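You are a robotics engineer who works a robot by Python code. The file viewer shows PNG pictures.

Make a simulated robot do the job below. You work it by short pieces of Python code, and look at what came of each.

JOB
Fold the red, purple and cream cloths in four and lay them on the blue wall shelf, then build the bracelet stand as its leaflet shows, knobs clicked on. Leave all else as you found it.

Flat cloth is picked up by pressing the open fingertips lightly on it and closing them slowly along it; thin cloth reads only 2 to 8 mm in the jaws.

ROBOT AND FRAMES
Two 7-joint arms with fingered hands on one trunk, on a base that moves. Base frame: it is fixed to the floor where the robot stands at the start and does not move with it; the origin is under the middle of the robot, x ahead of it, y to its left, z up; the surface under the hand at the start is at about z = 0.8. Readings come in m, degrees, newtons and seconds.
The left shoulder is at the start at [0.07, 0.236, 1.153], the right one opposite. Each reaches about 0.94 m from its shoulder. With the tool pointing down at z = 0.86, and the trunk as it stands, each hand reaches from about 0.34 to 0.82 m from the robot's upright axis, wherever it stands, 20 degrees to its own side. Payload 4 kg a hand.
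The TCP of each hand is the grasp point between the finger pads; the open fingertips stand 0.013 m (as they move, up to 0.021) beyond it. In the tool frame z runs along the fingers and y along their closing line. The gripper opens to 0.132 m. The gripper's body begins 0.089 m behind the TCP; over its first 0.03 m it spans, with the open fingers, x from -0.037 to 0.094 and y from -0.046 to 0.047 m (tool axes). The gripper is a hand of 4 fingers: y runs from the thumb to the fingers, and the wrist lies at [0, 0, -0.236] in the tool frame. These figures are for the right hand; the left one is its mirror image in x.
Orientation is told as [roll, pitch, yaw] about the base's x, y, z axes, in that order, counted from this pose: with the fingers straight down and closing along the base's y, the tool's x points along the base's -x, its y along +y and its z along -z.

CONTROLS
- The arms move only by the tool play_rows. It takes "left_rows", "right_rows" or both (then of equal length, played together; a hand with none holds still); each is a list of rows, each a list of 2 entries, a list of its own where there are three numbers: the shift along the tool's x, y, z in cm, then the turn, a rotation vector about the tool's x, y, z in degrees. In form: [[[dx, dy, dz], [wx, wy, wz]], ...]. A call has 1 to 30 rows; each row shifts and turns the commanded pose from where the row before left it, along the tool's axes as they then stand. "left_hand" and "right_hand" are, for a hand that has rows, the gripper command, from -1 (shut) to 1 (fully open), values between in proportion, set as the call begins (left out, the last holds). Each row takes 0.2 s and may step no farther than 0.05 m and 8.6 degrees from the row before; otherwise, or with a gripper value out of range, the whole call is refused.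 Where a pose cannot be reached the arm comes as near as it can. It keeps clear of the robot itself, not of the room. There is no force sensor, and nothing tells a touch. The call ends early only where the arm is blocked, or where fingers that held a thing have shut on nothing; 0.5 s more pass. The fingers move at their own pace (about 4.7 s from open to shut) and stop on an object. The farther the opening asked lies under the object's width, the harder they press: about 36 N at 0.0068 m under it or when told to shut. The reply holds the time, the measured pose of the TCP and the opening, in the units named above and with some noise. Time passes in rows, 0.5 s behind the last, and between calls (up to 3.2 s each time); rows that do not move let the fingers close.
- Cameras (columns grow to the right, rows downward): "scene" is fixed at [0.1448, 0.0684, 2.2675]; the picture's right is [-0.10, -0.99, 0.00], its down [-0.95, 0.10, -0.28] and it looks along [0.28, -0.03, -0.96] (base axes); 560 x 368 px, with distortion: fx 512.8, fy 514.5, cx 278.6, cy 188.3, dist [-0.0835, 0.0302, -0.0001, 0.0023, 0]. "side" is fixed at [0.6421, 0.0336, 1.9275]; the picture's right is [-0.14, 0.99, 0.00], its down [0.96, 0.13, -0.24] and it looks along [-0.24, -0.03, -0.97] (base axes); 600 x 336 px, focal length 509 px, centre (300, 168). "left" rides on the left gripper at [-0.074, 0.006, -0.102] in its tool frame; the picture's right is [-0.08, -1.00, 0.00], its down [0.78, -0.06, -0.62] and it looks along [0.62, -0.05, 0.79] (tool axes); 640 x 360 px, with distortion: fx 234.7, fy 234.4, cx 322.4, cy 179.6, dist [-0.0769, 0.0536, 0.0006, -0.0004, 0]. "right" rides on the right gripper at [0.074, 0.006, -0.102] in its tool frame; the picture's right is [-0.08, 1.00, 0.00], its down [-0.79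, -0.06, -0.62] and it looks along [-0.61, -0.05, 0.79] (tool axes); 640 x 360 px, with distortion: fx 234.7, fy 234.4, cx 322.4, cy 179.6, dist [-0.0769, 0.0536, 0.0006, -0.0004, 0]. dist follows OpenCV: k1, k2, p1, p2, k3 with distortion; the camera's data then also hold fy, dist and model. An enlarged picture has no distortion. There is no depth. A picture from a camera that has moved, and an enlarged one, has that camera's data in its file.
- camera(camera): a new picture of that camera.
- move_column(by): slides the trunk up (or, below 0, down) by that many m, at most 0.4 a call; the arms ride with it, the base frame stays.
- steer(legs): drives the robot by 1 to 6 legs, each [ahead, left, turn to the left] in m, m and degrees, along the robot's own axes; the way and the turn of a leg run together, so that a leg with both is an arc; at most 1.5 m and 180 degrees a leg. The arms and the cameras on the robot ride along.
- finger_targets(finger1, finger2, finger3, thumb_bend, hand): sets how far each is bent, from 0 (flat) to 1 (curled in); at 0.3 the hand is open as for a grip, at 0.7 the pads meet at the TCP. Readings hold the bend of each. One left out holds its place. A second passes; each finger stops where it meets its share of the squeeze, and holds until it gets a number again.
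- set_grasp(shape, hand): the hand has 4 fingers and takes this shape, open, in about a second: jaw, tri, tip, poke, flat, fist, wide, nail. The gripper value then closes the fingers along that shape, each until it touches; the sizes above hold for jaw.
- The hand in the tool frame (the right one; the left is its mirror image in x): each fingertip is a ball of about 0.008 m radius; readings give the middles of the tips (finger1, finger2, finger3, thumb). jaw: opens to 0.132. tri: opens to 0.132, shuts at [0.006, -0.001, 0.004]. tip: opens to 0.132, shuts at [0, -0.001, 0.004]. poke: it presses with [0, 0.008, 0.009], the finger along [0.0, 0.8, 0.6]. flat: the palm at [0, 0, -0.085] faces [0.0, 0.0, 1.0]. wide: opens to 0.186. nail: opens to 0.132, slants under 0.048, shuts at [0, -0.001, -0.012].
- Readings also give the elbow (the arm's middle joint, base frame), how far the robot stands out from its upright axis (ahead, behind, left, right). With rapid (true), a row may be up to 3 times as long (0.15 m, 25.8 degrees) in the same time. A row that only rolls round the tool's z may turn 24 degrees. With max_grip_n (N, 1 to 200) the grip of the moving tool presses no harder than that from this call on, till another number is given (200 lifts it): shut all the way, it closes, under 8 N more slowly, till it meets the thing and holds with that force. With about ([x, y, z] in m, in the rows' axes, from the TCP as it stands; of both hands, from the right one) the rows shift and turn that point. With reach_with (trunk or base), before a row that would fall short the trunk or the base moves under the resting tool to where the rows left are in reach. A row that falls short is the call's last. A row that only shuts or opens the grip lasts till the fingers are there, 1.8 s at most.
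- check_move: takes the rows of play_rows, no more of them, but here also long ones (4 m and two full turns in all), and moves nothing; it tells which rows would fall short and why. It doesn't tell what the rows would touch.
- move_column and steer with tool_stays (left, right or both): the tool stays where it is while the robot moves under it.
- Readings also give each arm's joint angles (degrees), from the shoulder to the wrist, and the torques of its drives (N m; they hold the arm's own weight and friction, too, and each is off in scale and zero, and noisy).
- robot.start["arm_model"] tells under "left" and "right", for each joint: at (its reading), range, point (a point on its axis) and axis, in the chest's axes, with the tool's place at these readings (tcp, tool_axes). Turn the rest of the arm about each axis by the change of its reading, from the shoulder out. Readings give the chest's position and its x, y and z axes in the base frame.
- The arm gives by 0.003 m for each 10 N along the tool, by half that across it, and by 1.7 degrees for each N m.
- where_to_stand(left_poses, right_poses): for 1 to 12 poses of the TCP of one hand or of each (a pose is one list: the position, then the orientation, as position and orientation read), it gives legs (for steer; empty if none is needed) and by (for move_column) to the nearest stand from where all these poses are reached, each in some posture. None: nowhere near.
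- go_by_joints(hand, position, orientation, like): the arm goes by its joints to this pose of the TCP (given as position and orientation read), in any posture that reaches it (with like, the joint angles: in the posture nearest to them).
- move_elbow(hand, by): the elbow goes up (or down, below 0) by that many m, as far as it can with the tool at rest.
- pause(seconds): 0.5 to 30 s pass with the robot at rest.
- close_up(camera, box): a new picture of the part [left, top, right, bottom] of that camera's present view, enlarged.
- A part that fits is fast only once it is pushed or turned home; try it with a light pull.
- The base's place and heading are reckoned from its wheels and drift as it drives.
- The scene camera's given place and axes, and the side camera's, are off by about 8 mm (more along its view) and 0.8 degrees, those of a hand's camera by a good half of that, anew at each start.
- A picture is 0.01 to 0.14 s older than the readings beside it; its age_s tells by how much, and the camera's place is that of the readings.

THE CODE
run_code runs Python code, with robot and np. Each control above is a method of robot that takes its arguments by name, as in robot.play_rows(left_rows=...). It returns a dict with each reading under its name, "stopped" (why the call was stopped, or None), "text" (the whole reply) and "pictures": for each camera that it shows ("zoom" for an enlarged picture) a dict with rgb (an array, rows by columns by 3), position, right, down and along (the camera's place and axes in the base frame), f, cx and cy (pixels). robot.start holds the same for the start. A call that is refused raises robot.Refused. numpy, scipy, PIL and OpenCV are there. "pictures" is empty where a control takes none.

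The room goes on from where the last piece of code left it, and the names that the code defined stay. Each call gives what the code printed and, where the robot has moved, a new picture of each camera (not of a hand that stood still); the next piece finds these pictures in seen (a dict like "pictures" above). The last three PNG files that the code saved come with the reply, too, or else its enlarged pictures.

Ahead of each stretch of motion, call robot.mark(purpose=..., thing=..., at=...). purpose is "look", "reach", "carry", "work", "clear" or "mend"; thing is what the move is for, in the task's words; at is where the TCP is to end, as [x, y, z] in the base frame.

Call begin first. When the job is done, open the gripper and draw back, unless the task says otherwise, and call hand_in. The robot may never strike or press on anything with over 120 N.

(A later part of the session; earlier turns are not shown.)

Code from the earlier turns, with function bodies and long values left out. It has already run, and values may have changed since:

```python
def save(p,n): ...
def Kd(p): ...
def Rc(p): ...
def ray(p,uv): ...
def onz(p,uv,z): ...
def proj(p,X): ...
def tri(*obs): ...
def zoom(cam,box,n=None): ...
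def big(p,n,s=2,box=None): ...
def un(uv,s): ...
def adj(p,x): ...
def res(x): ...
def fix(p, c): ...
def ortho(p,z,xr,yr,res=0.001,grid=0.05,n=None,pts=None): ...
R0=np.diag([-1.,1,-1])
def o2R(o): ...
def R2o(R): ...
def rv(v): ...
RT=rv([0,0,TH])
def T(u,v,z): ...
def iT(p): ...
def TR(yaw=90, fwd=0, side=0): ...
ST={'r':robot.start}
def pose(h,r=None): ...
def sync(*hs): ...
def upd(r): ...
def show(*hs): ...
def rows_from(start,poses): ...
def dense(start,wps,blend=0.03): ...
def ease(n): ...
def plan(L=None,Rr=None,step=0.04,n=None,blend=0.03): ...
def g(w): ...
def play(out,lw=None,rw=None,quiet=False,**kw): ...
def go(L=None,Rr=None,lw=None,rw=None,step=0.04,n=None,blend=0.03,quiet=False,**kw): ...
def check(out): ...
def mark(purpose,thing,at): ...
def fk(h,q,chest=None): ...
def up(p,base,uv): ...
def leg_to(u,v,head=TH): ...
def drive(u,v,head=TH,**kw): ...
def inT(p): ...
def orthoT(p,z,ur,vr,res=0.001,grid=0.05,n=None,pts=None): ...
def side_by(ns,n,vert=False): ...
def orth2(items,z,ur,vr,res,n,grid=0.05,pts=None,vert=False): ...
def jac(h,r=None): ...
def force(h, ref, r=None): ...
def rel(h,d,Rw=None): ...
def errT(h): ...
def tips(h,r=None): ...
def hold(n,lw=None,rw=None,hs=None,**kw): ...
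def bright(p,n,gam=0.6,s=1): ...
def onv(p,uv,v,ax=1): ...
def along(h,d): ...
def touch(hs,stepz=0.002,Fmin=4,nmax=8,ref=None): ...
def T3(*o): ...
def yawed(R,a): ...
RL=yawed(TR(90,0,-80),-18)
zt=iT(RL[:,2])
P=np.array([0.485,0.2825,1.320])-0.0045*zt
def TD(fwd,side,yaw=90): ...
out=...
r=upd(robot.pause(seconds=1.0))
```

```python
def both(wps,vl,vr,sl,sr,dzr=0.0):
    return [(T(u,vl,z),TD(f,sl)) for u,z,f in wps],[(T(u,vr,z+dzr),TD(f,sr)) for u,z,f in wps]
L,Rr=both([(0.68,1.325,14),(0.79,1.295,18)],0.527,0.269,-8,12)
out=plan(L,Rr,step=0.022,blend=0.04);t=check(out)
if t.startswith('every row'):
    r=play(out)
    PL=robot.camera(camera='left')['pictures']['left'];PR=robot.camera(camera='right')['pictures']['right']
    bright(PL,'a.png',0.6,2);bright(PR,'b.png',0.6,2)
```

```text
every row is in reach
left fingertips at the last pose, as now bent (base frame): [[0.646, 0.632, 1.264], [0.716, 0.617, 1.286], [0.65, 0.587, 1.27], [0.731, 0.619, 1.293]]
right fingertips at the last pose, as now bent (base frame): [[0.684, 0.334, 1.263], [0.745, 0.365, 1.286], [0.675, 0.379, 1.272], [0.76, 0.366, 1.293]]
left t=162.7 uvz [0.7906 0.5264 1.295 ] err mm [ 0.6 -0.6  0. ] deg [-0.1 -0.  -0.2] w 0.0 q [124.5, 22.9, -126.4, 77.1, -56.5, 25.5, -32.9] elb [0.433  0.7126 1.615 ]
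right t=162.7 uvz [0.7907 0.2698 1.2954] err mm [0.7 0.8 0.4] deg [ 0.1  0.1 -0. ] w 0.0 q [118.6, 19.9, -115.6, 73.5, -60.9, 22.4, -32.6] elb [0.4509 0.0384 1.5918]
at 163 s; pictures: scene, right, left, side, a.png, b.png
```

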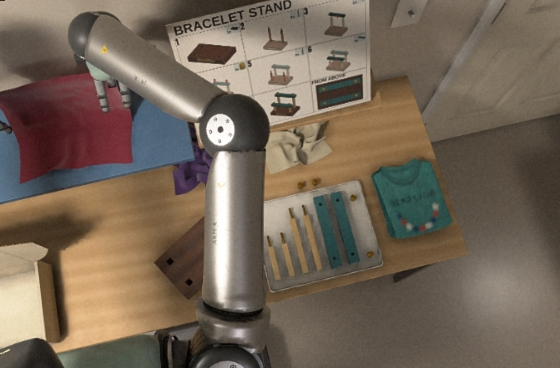

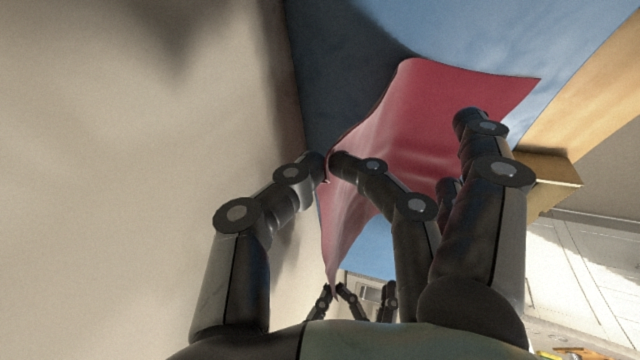

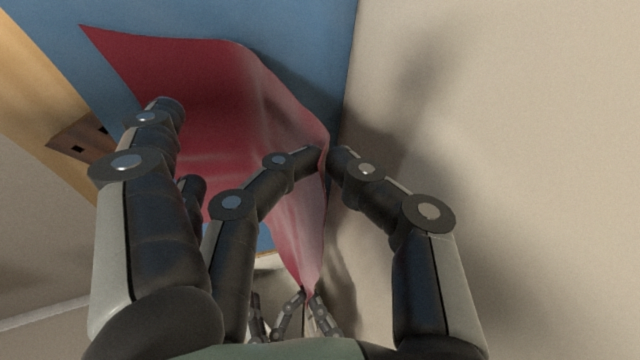

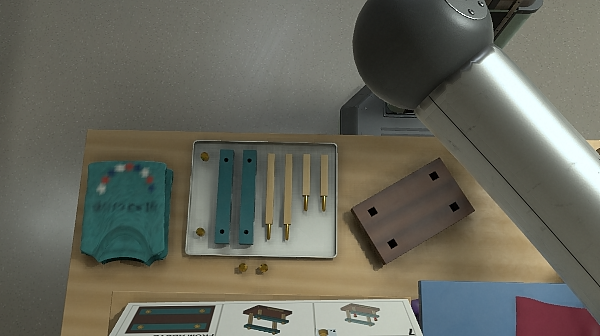

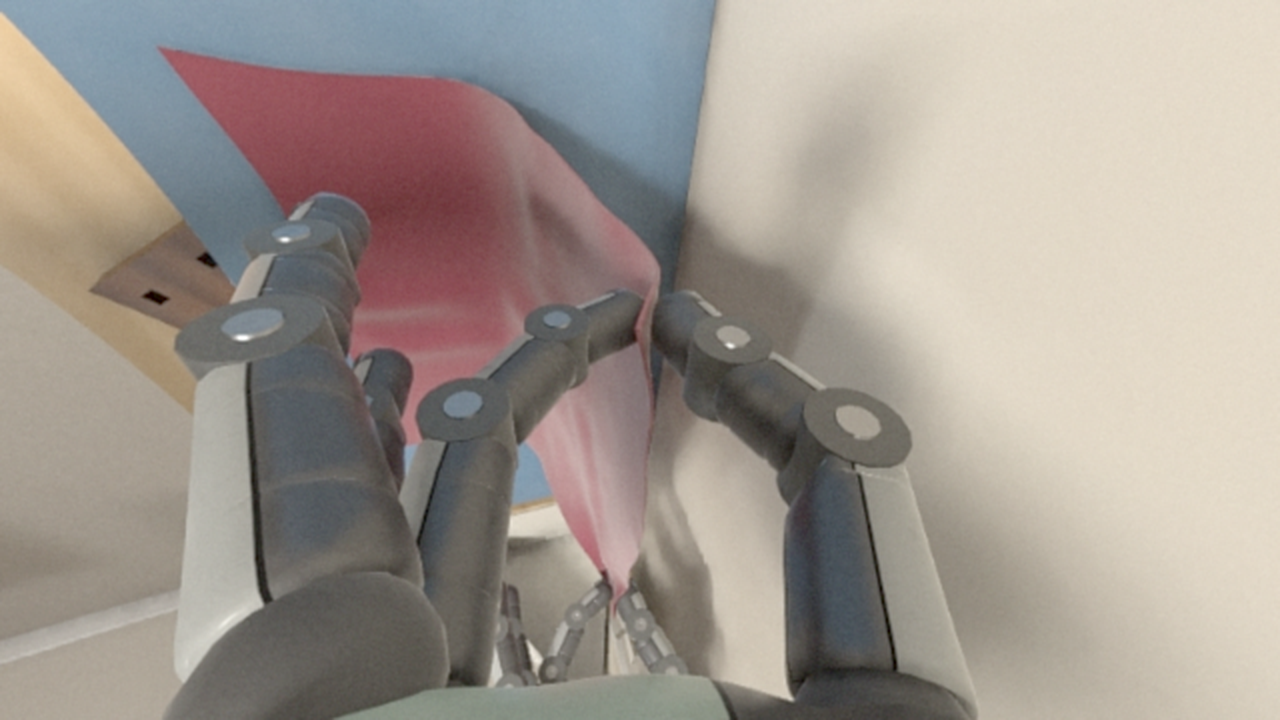

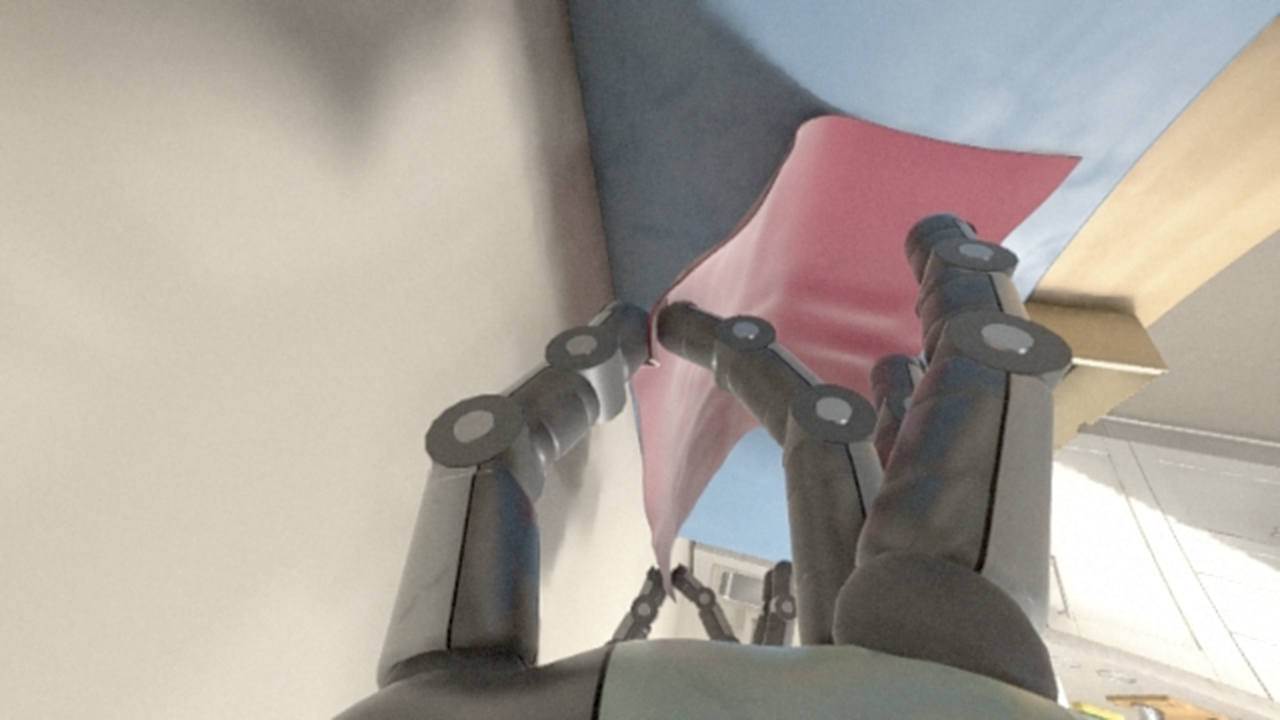

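```python
for z in(1.122,1.126,1.13):
    print(z,iT(onz(PL,un((158,46),2),z)),iT(onz(PR,un((1082,156),2),z)),'edge',iT(onz(PL,un((100,130),2),z)),iT(onz(PR,un((1150,146),2),z)))
sc_=fix(seen['scene'],'scene');print([iT(onz(sc_,q,1.12)) for q in[(20,182),(133,162)]])
```

```text
1.122 [0.6462 0.5531 1.122 ] [0.6379 0.2923 1.122 ] edge [0.6111 0.523  1.122 ] [0.6182 0.2879 1.122 ]
1.126 [0.6479 0.554  1.126 ] [0.6398 0.2904 1.126 ] edge [0.6133 0.5244 1.126 ] [0.6204 0.2861 1.126 ]
1.13 [0.6496 0.555  1.13  ] [0.6418 0.2886 1.13  ] edge [0.6156 0.5259 1.13  ] [0.6227 0.2843 1.13  ]
[array([0.6536, 0.5657, 1.12  ]), array([0.6399, 0.2902, 1.12  ])]
at 163 s; pictures: none, as the robot has not moved
```

```python
L=[(T(0.797,0.535,1.268),TD(18,-8)),(T(0.76,0.542,1.248),TD(20,-8)),(T(0.713,0.547,1.218),TD(25,-8)),(T(0.68,0.549,1.19),TD(31,-8)),(T(0.664,0.55,1.168),TD(37,-8)),(T(0.657,0.55,1.154),TD(42,-8))]
Rr=[(T(0.795,0.277,1.268),TD(18,12)),(T(0.756,0.284,1.248),TD(20,12)),(T(0.708,0.289,1.218),TD(25,12)),(T(0.674,0.291,1.19),TD(31,12)),(T(0.657,0.292,1.168),TD(37,12)),(T(0.65,0.292,1.156),TD(42,12))]
out=plan(L,Rr,step=0.018,blend=0.015);t=check(out)
if t.startswith('every row'):
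    r=play(out)
    PL=robot.camera(camera='left')['pictures']['left'];PR=robot.camera(camera='right')['pictures']['right']
    bright(PL,'a.png',0.6,2);bright(PR,'b.png',0.6,2);bright(zoom('scene',[0,90,170,200]),'c.png',0.7,2)
```

```text
every row is in reach
left fingertips at the last pose, as now bent (base frame): [[0.53, 0.641, 1.096], [0.585, 0.624, 1.144], [0.532, 0.595, 1.101], [0.596, 0.626, 1.157]]
right fingertips at the last pose, as now bent (base frame): [[0.561, 0.343, 1.098], [0.607, 0.372, 1.145], [0.549, 0.387, 1.105], [0.618, 0.373, 1.157]]
left t=167.4 uvz [0.6574 0.5492 1.1532] err mm [ 0.4 -0.8 -0.8] deg [-0.1 -0.1  0.1] w 0.0 q [108.1, 51.0, -122.6, 127.2, -43.7, -38.1, -29.3] elb [0.3841 0.8545 1.5029]
right t=167.4 uvz [0.6494 0.2936 1.1567] err mm [-0.6  1.6  0.7] deg [-0.1  0.3 -0. ] w 0.0 q [108.7, 31.5, -121.1, 124.5, -47.4, -38.8, -11.4] elb [ 0.4489 -0.029   1.5289]
at 168 s; pictures: scene, right, left, side, a.png, b.png, c.png
```

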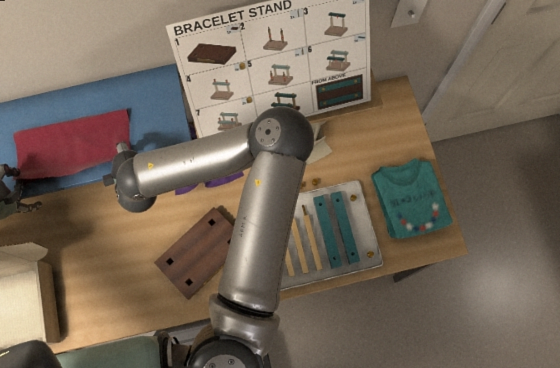

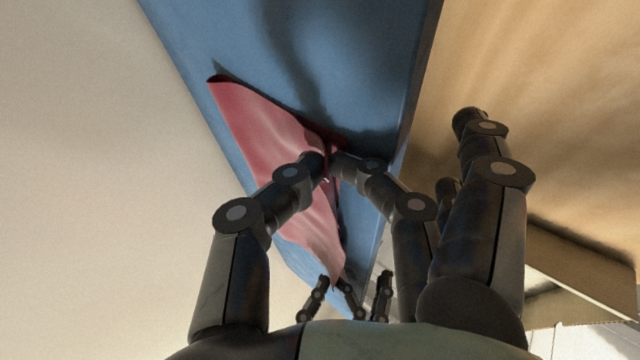

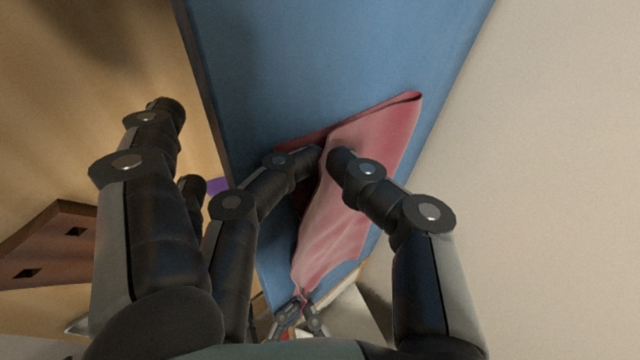

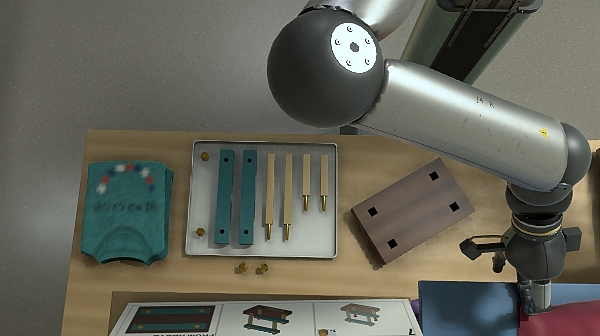

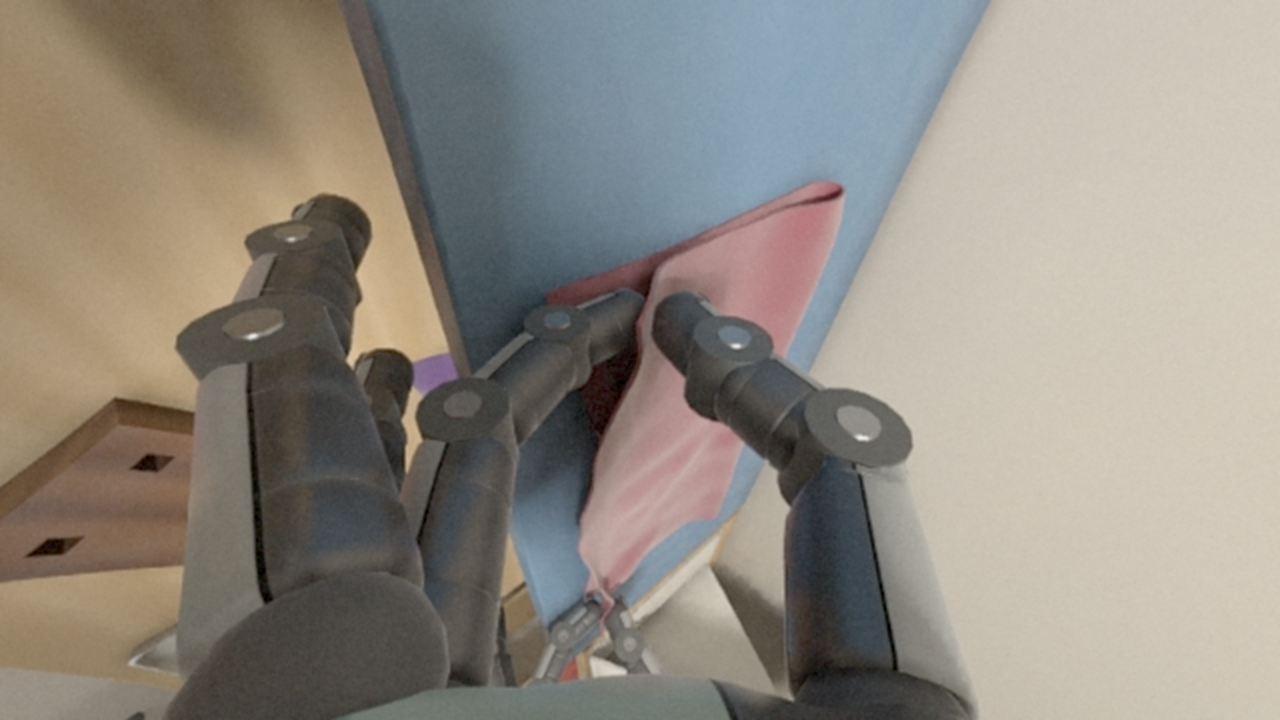

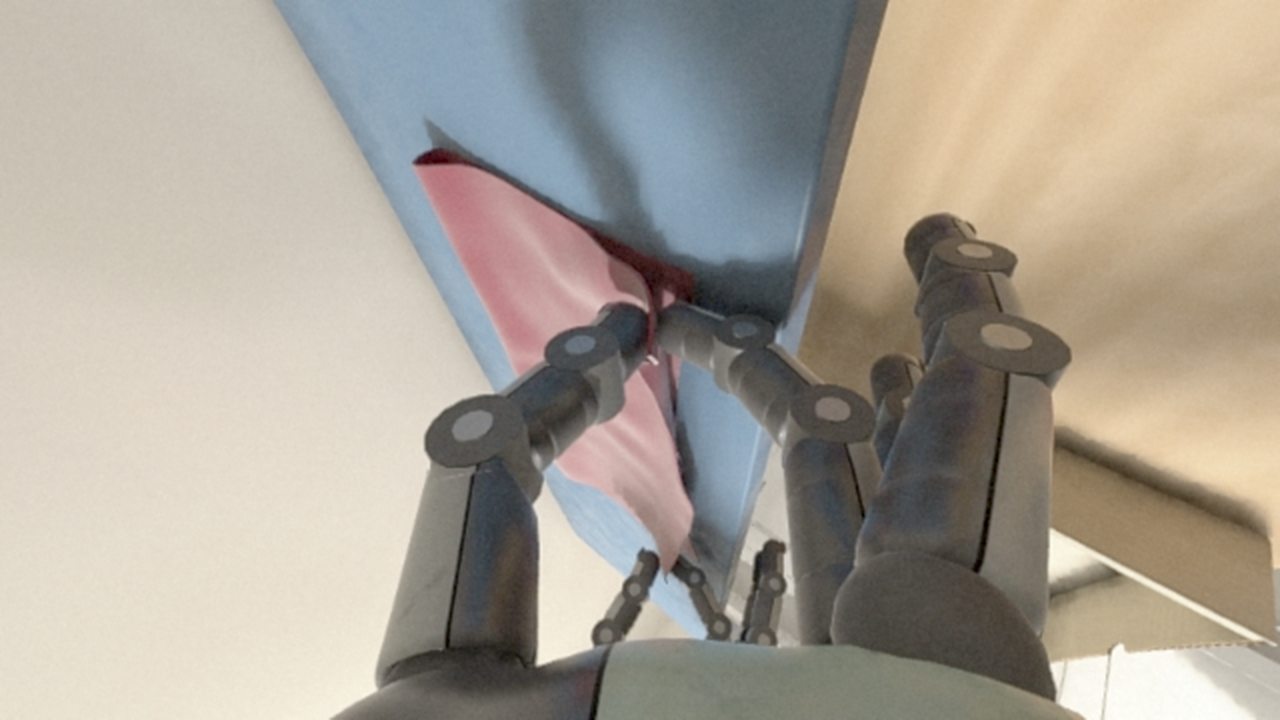

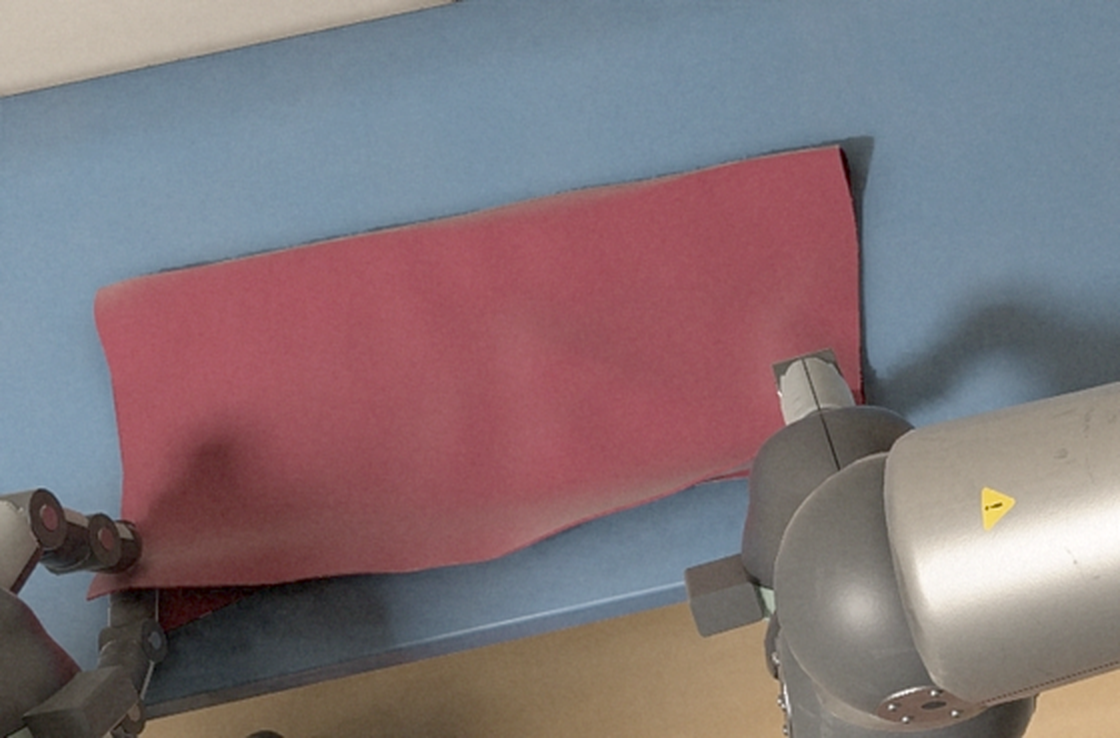

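```python
mark('clear','red cloth',T(0.63,0.29,1.18))
r=hold(4,0.024,0.024,quiet=True)
mark('reach','red cloth',T(0.715,0.535,1.19))
out=plan([rel('left',[-0.018,0,0.012]),(T(0.625,0.56,1.24),TD(30,-8)),(T(0.62,0.66,1.33),TD(15,-15)),(T(0.66,0.76,1.33),TD(10,-25))],[rel('right',[-0.02,0,0.012]),(T(0.62,0.30,1.24),TD(30,8,80)),(T(0.68,0.43,1.25),TD(22,0,30)),(T(0.715,0.535,1.19),TR(0,20,0))],step=0.04,blend=0.015)
t=check(out)
if t.startswith('every row'):
    r=play(out)
    PL=robot.camera(camera='left')['pictures']['left'];PR=robot.camera(camera='right')['pictures']['right']
    bright(PR,'b.png',0.6,2);orth2([PR,fix(zoom('scene',[0,90,170,200]),'scene')],1.128,(0.6,0.82),(0.24,0.62),0.0005,'a.png',0.02)
```

```text
every row is in reach
left fingertips at the last pose, as now bent (base frame): [[0.46, 0.848, 1.312], [0.545, 0.83, 1.321], [0.461, 0.806, 1.332], [0.585, 0.836, 1.331]]
right fingertips at the last pose, as now bent (base frame): [[0.607, 0.719, 1.195], [0.645, 0.638, 1.186], [0.651, 0.723, 1.211], [0.649, 0.598, 1.188]]
left t=173.8 uvz [0.66   0.7592 1.3295] err mm [ 0.  -0.8 -0.5] deg [ 0.  -0.2 -0.2] w 0.0251 q [133.8, 58.8, -126.1, 80.3, -76.9, 41.1, -68.7] elb [0.309  0.8848 1.571 ]
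right t=173.8 uvz [0.7161 0.5363 1.1912] err mm [1.1 1.3 1.2] deg [ 0.6  0.1 -0.3] w 0.0238 q [97.4, -22.3, -93.5, 40.8, -81.3, -8.6, 63.2] elb [0.4568 0.2904 1.482 ]
at 174 s; pictures: scene, right, left, side, b.png, a.png
```

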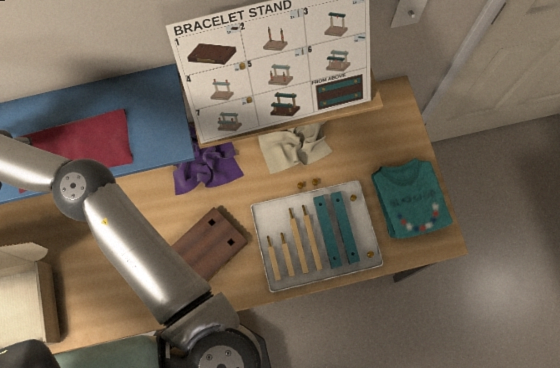

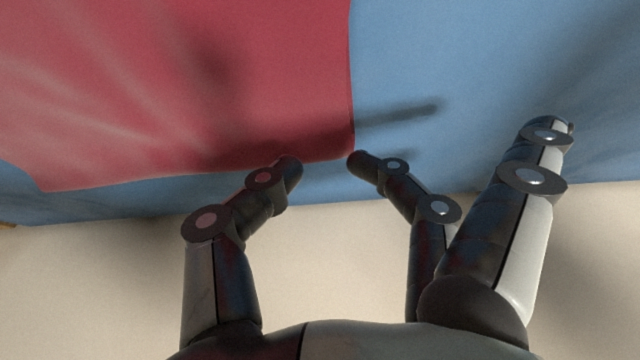

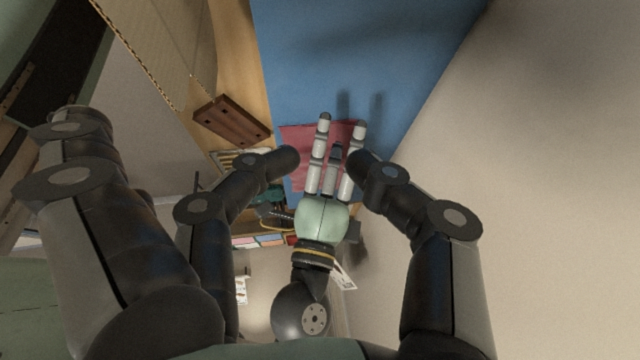

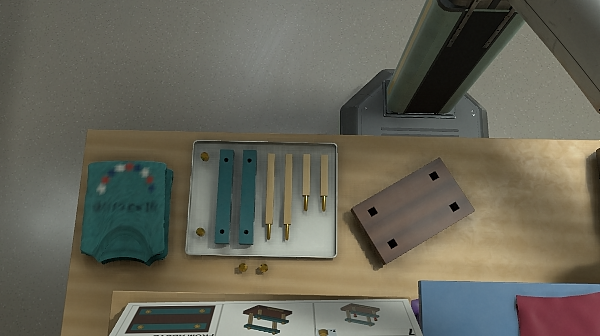

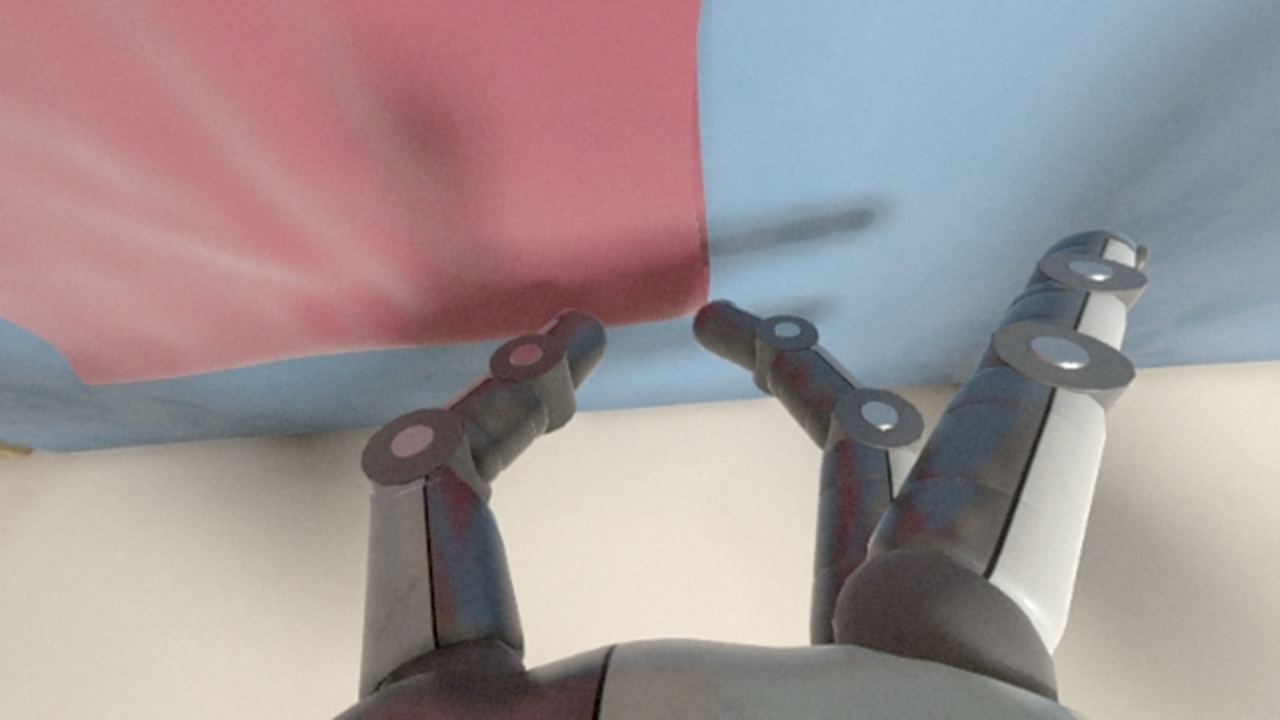

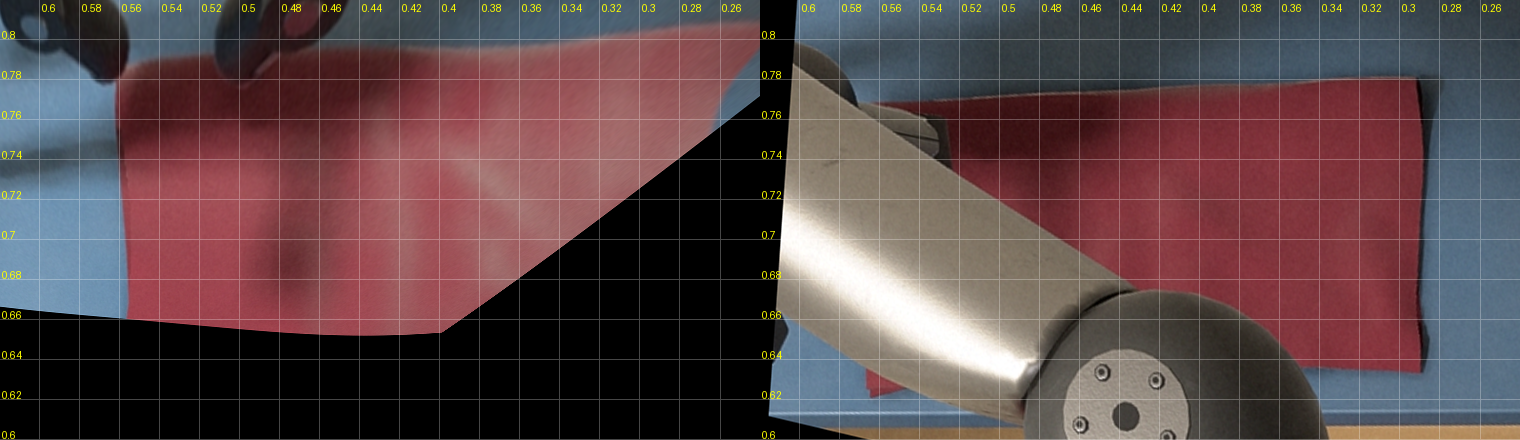

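```python
zl=zoom('left',[270,105,380,175]);bright(zl,'a.png',0.6,1.8)
bright(zoom('right',[280,0,420,170]),'b.png',0.6,1.6)
orth2([zl],1.127,(0.6,0.82),(0.44,0.6),0.0004,'c.png',0.02)
```

```text
at 174 s; pictures: a.png, b.png, c.png
```

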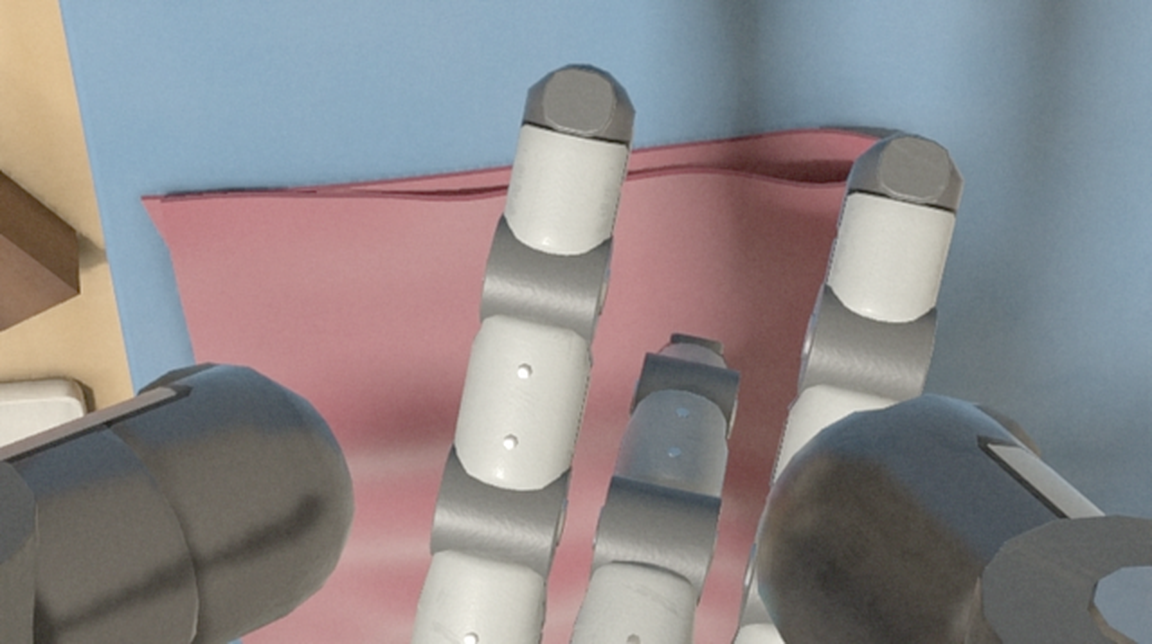

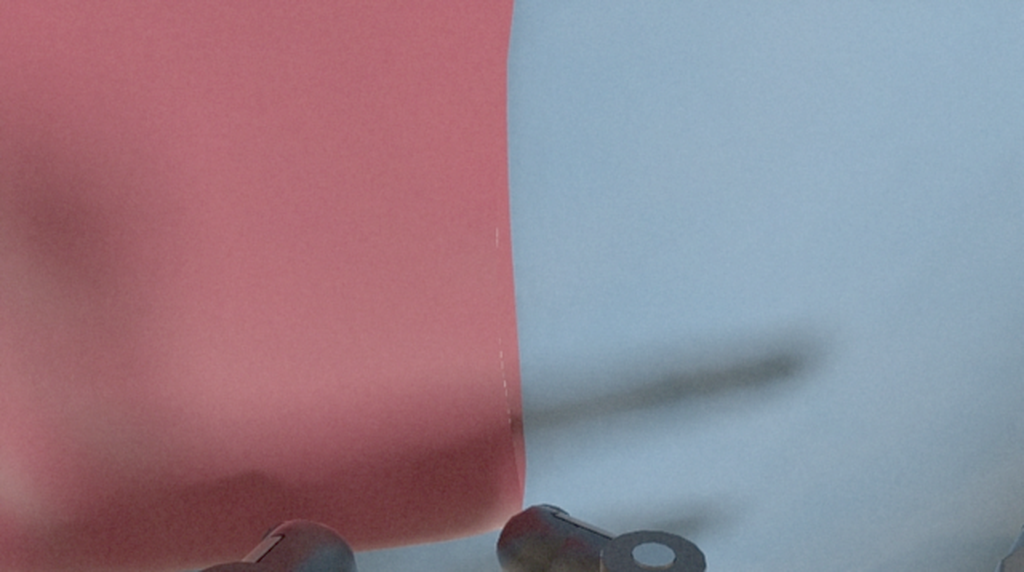

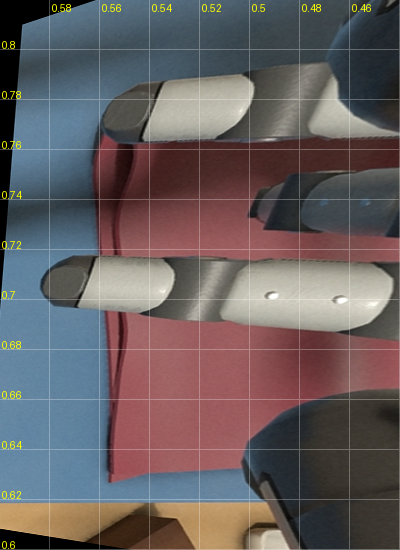

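```python
sync('right')
r=go(None,[(T(0.701,0.531,1.165),TR(0,18,0.8)),(T(0.701,0.531,1.150),TR(0,18,0.8))],step=0.015,blend=0.008)
r=touch(['right'],0.0025,3.5,6);print(tips('right'))
bright(zoom('right',[220,60,440,220]),'a.png',0.6,1.5)
```

```text
right t=175.8 uvz [0.7014 0.5308 1.15  ] err mm [ 0.4 -0.2  0. ] deg [-0.5  0.1  0.2] w 0.0259 q [94.7, -20.2, -97.2, 46.0, -79.0, -7.0, 66.2] elb [0.4644 0.2793 1.465 ]
0 right z cmd 1.1475 meas 1.1499 F [ 0.4 -0.6  3.7]
[[0.676  0.6329 1.1546]
 [0.7026 0.5503 1.1453]
 [0.7197 0.6332 1.1679]
 [0.7027 0.5089 1.1467]]
at 176 s; pictures: scene, right, side, a.png
```

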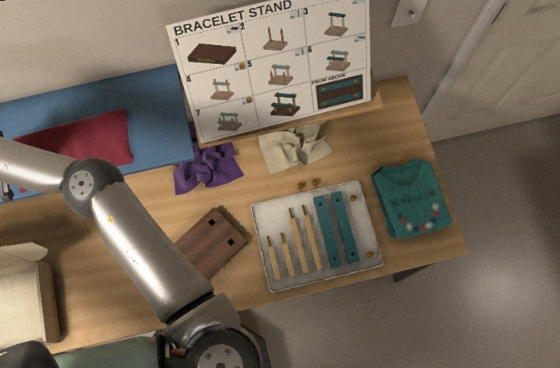

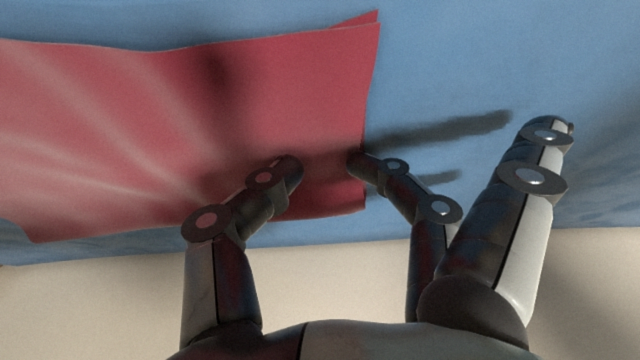

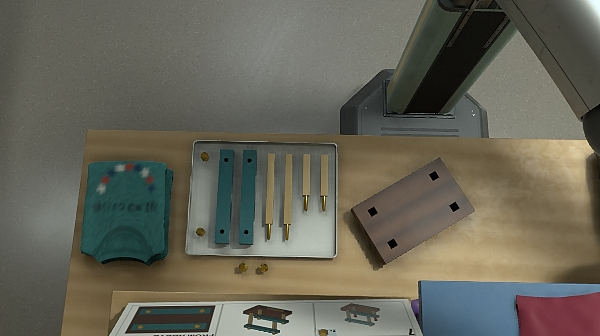

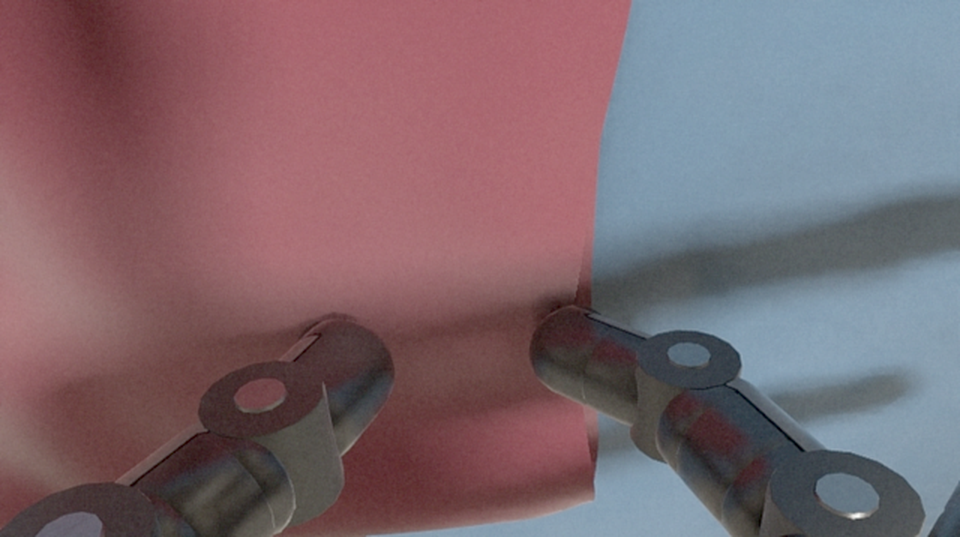

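```python
mark('work','red cloth',T(0.705,0.31,1.165))
go(None,[(T(0.701,0.5305,1.1468),TR(0,18,2.6))],n=1,quiet=True)
r=hold(5,rw=0.0);print(r['right_bend'],tips('right'))
bright(zoom('right',[220,30,440,220]),'a.png',0.6,1.5)
r=go(None,[(T(0.701,0.52,1.19),TR(0,18,5))],step=0.015);print(r['right_bend'])
bright(zoom('right',[200,0,460,220]),'b.png',0.6,1.5);bright(zoom('left',[250,105,400,205]),'c.png',0.6,1.6)
```

```text
right t=179.8 uvz [0.7011 0.5295 1.1506] err mm [ 0.1 -1.   3.8] deg [-0.2 -0.1  0.2] w 0.0 q [94.2, -17.4, -95.9, 50.2, -77.8, -8.4, 67.7] elb [0.4716 0.2635 1.4639]
[0.19, 0.7, 0.22, 0.69] [[0.6789 0.6143 1.1453]
 [0.7033 0.536  1.1457]
 [0.7226 0.6117 1.1595]
 [0.703  0.5192 1.1464]]
right t=180.9 uvz [0.7004 0.5201 1.1908] err mm [-0.6  0.1  0.8] deg [-0.4  0.1  0.2] w 0.0 q [101.2, -13.1, -99.0, 58.6, -75.9, -0.6, 73.2] elb [0.4756 0.2389 1.503 ]
[0.27, 0.7, 0.27, 0.7]
at 181 s; pictures: scene, right, side, a.png, b.png, c.png
```

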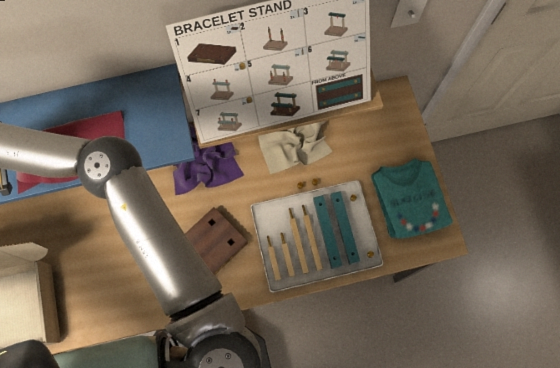

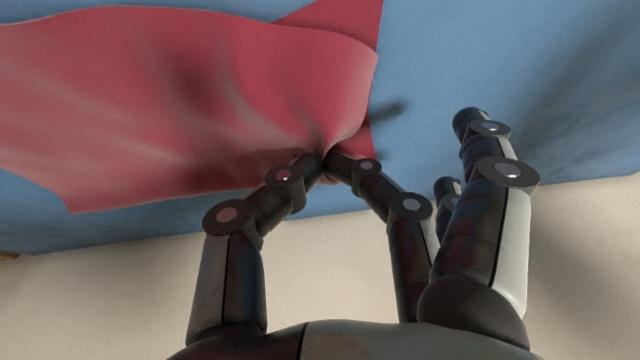

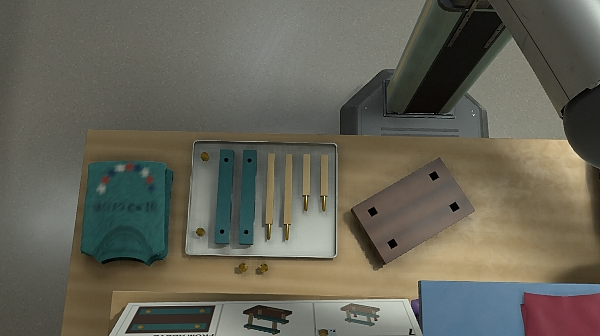

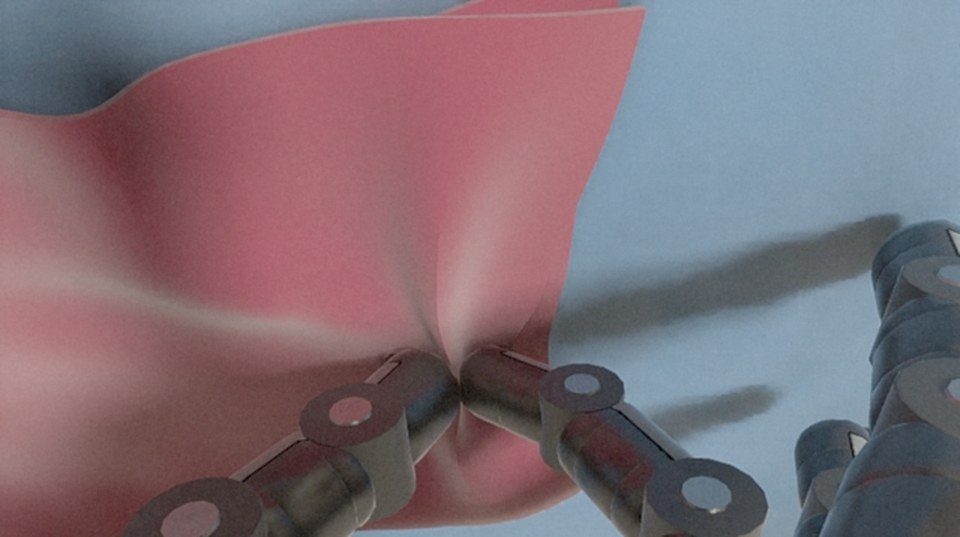

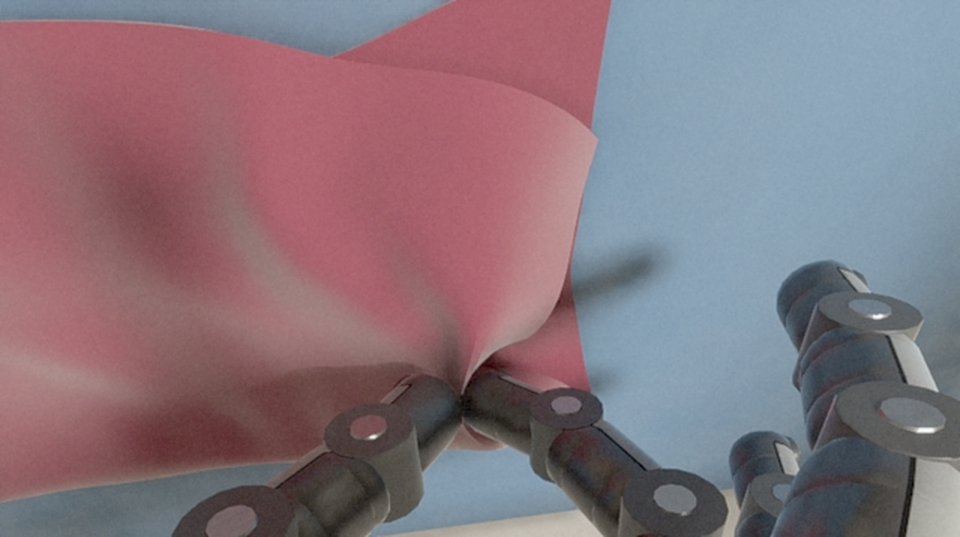

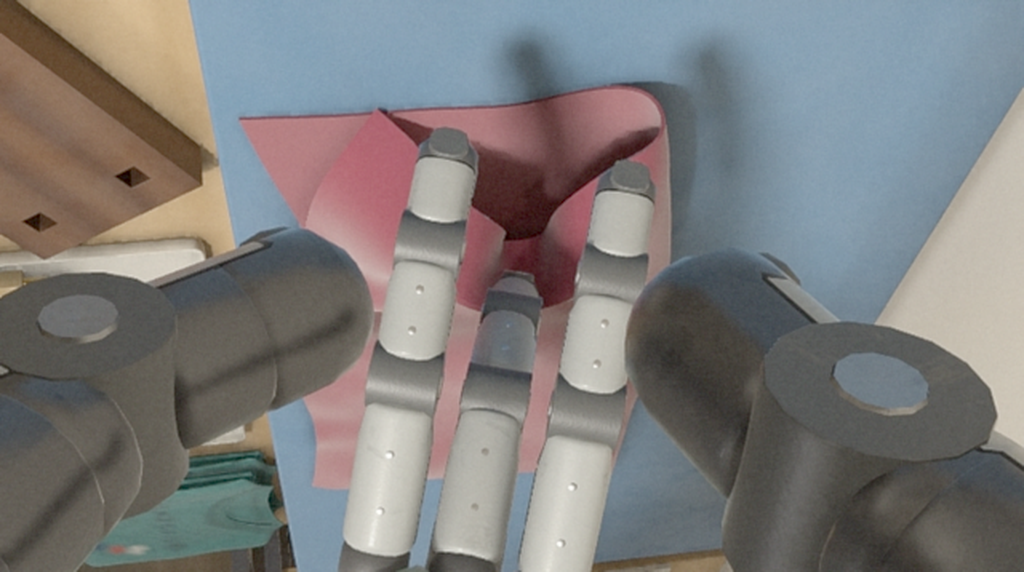

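```python
zl=zoom('left',[250,105,400,205]);zr=zoom('right',[200,0,460,220])
print([iT(onz(zl,un(q,1.6),1.127)) for q in[(240,118),(400,110),(540,100),(620,87)]])
print([iT(onz(zr,un(q,1.5),1.135)) for q in[(610,0),(573,280),(590,385)]])
print('before', [iT(onz(PR,un(q,2),1.135)) for q in[(700,10),(705,200),(708,290)]])
```

```text
[array([0.6276, 0.5615, 1.127 ]), array([0.6746, 0.5603, 1.127 ]), array([0.717 , 0.5606, 1.127 ]), array([0.7412, 0.5641, 1.127 ])]
[array([0.6432, 0.5595, 1.135 ]), array([0.7122, 0.5589, 1.135 ]), array([0.7633, 0.5702, 1.135 ])]
before [array([0.6603, 0.556 , 1.135 ]), array([0.7163, 0.5587, 1.135 ]), array([0.7628, 0.5612, 1.135 ])]
at 181 s; pictures: 262_zoom.png, 263_zoom.png
```

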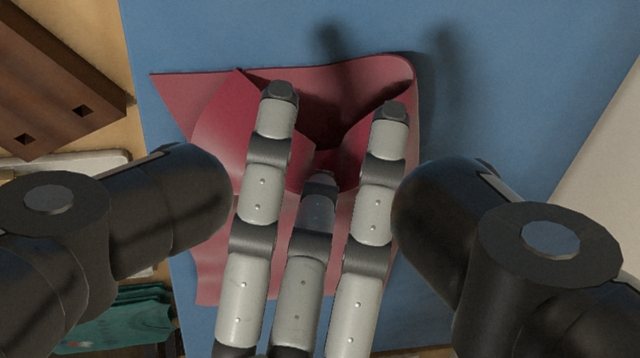

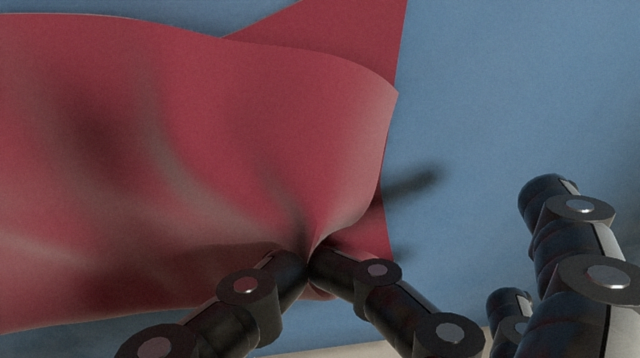

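```python
mark('mend','red cloth',T(0.703,0.524,1.148))
sync('right')
r=go(None,[(T(0.700,0.532,1.168),TR(0,18,2)),(T(0.700,0.534,1.158),TR(0,18,2))],step=0.015,quiet=True)
r=hold(7,rw=0.042,quiet=True)
bright(zoom('right',[200,0,460,220]),'b.png',0.6,1.5);bright(zoom('left',[250,105,400,205]),'c.png',0.6,1.6);print(tips('right'))
```

```text
[[0.6746 0.6359 1.1654]
 [0.7017 0.5633 1.1536]
 [0.7179 0.6341 1.1791]
 [0.7021 0.5021 1.1532]]
at 184 s; pictures: scene, right, side, b.png, c.png
```

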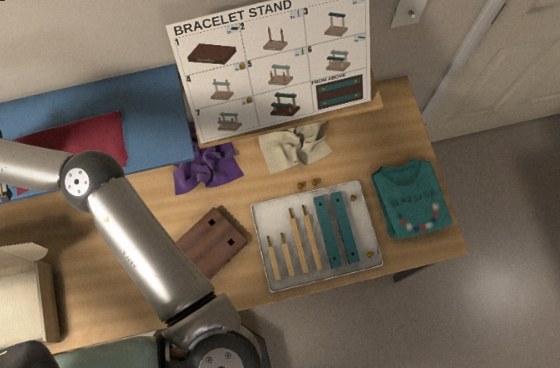

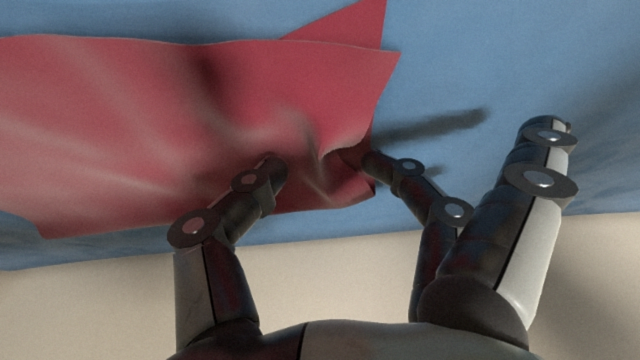

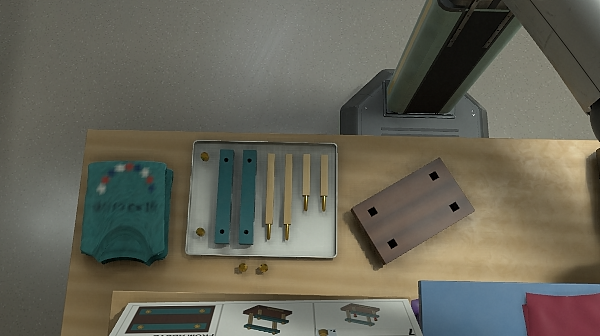

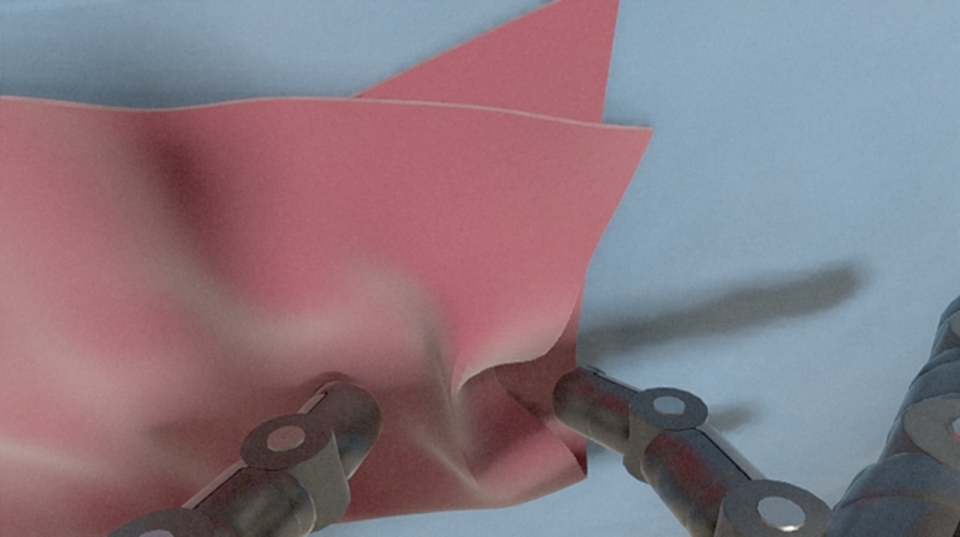

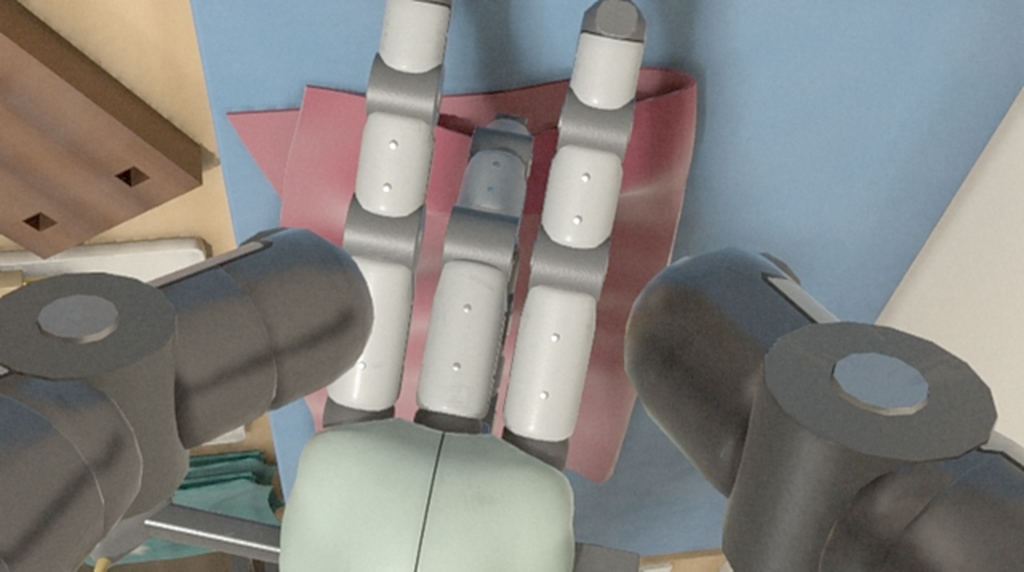

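```python
mark('work','red cloth',T(0.705,0.31,1.165))
ref=ST['r']
r=go(None,[(T(0.700,0.523,1.155),TR(0,18,0.5)),(T(0.700,0.523,1.1455),TR(0,18,0.5))],step=0.008,blend=0.003);print(force('right',ref),tips('right'))
bright(zoom('right',[220,60,440,220]),'a.png',0.6,1.5)
r=hold(7,rw=0.0);print(r['right_bend'],force('right',ref),tips('right'))
bright(zoom('right',[200,0,460,220]),'b.png',0.6,1.5);bright(zoom('left',[250,105,400,205]),'c.png',0.6,1.6)
```

```text
right t=185.3 uvz [0.7009 0.5222 1.1496] err mm [ 0.9 -0.8  4.1] deg [-0.2 -0.2 -0.3] w 0.0424 q [99.5, -19.0, -106.7, 52.3, -73.7, 1.8, 73.2] elb [0.4655 0.2712 1.4872]
[ 1.4673  0.1885 10.0741] [[0.6755 0.625  1.1543]
 [0.7021 0.5519 1.1448]
 [0.7188 0.6233 1.1682]
 [0.7004 0.4922 1.1465]]
right t=190.7 uvz [0.7011 0.519  1.151 ] err mm [ 1.1 -4.   5.5] deg [-0.6 -0.3 -0.5] w 0.0 q [99.7, -19.2, -106.8, 52.0, -74.1, 2.0, 73.1] elb [0.4656 0.2722 1.4881]
[0.21, 0.72, 0.24, 0.67] [-0.1106 -5.1229 12.5613] [[0.6801 0.6031 1.1422]
 [0.7031 0.5215 1.1471]
 [0.7254 0.598  1.1546]
 [0.7028 0.5029 1.147 ]]
at 191 s; pictures: scene, right, side, a.png, b.png, c.png
```

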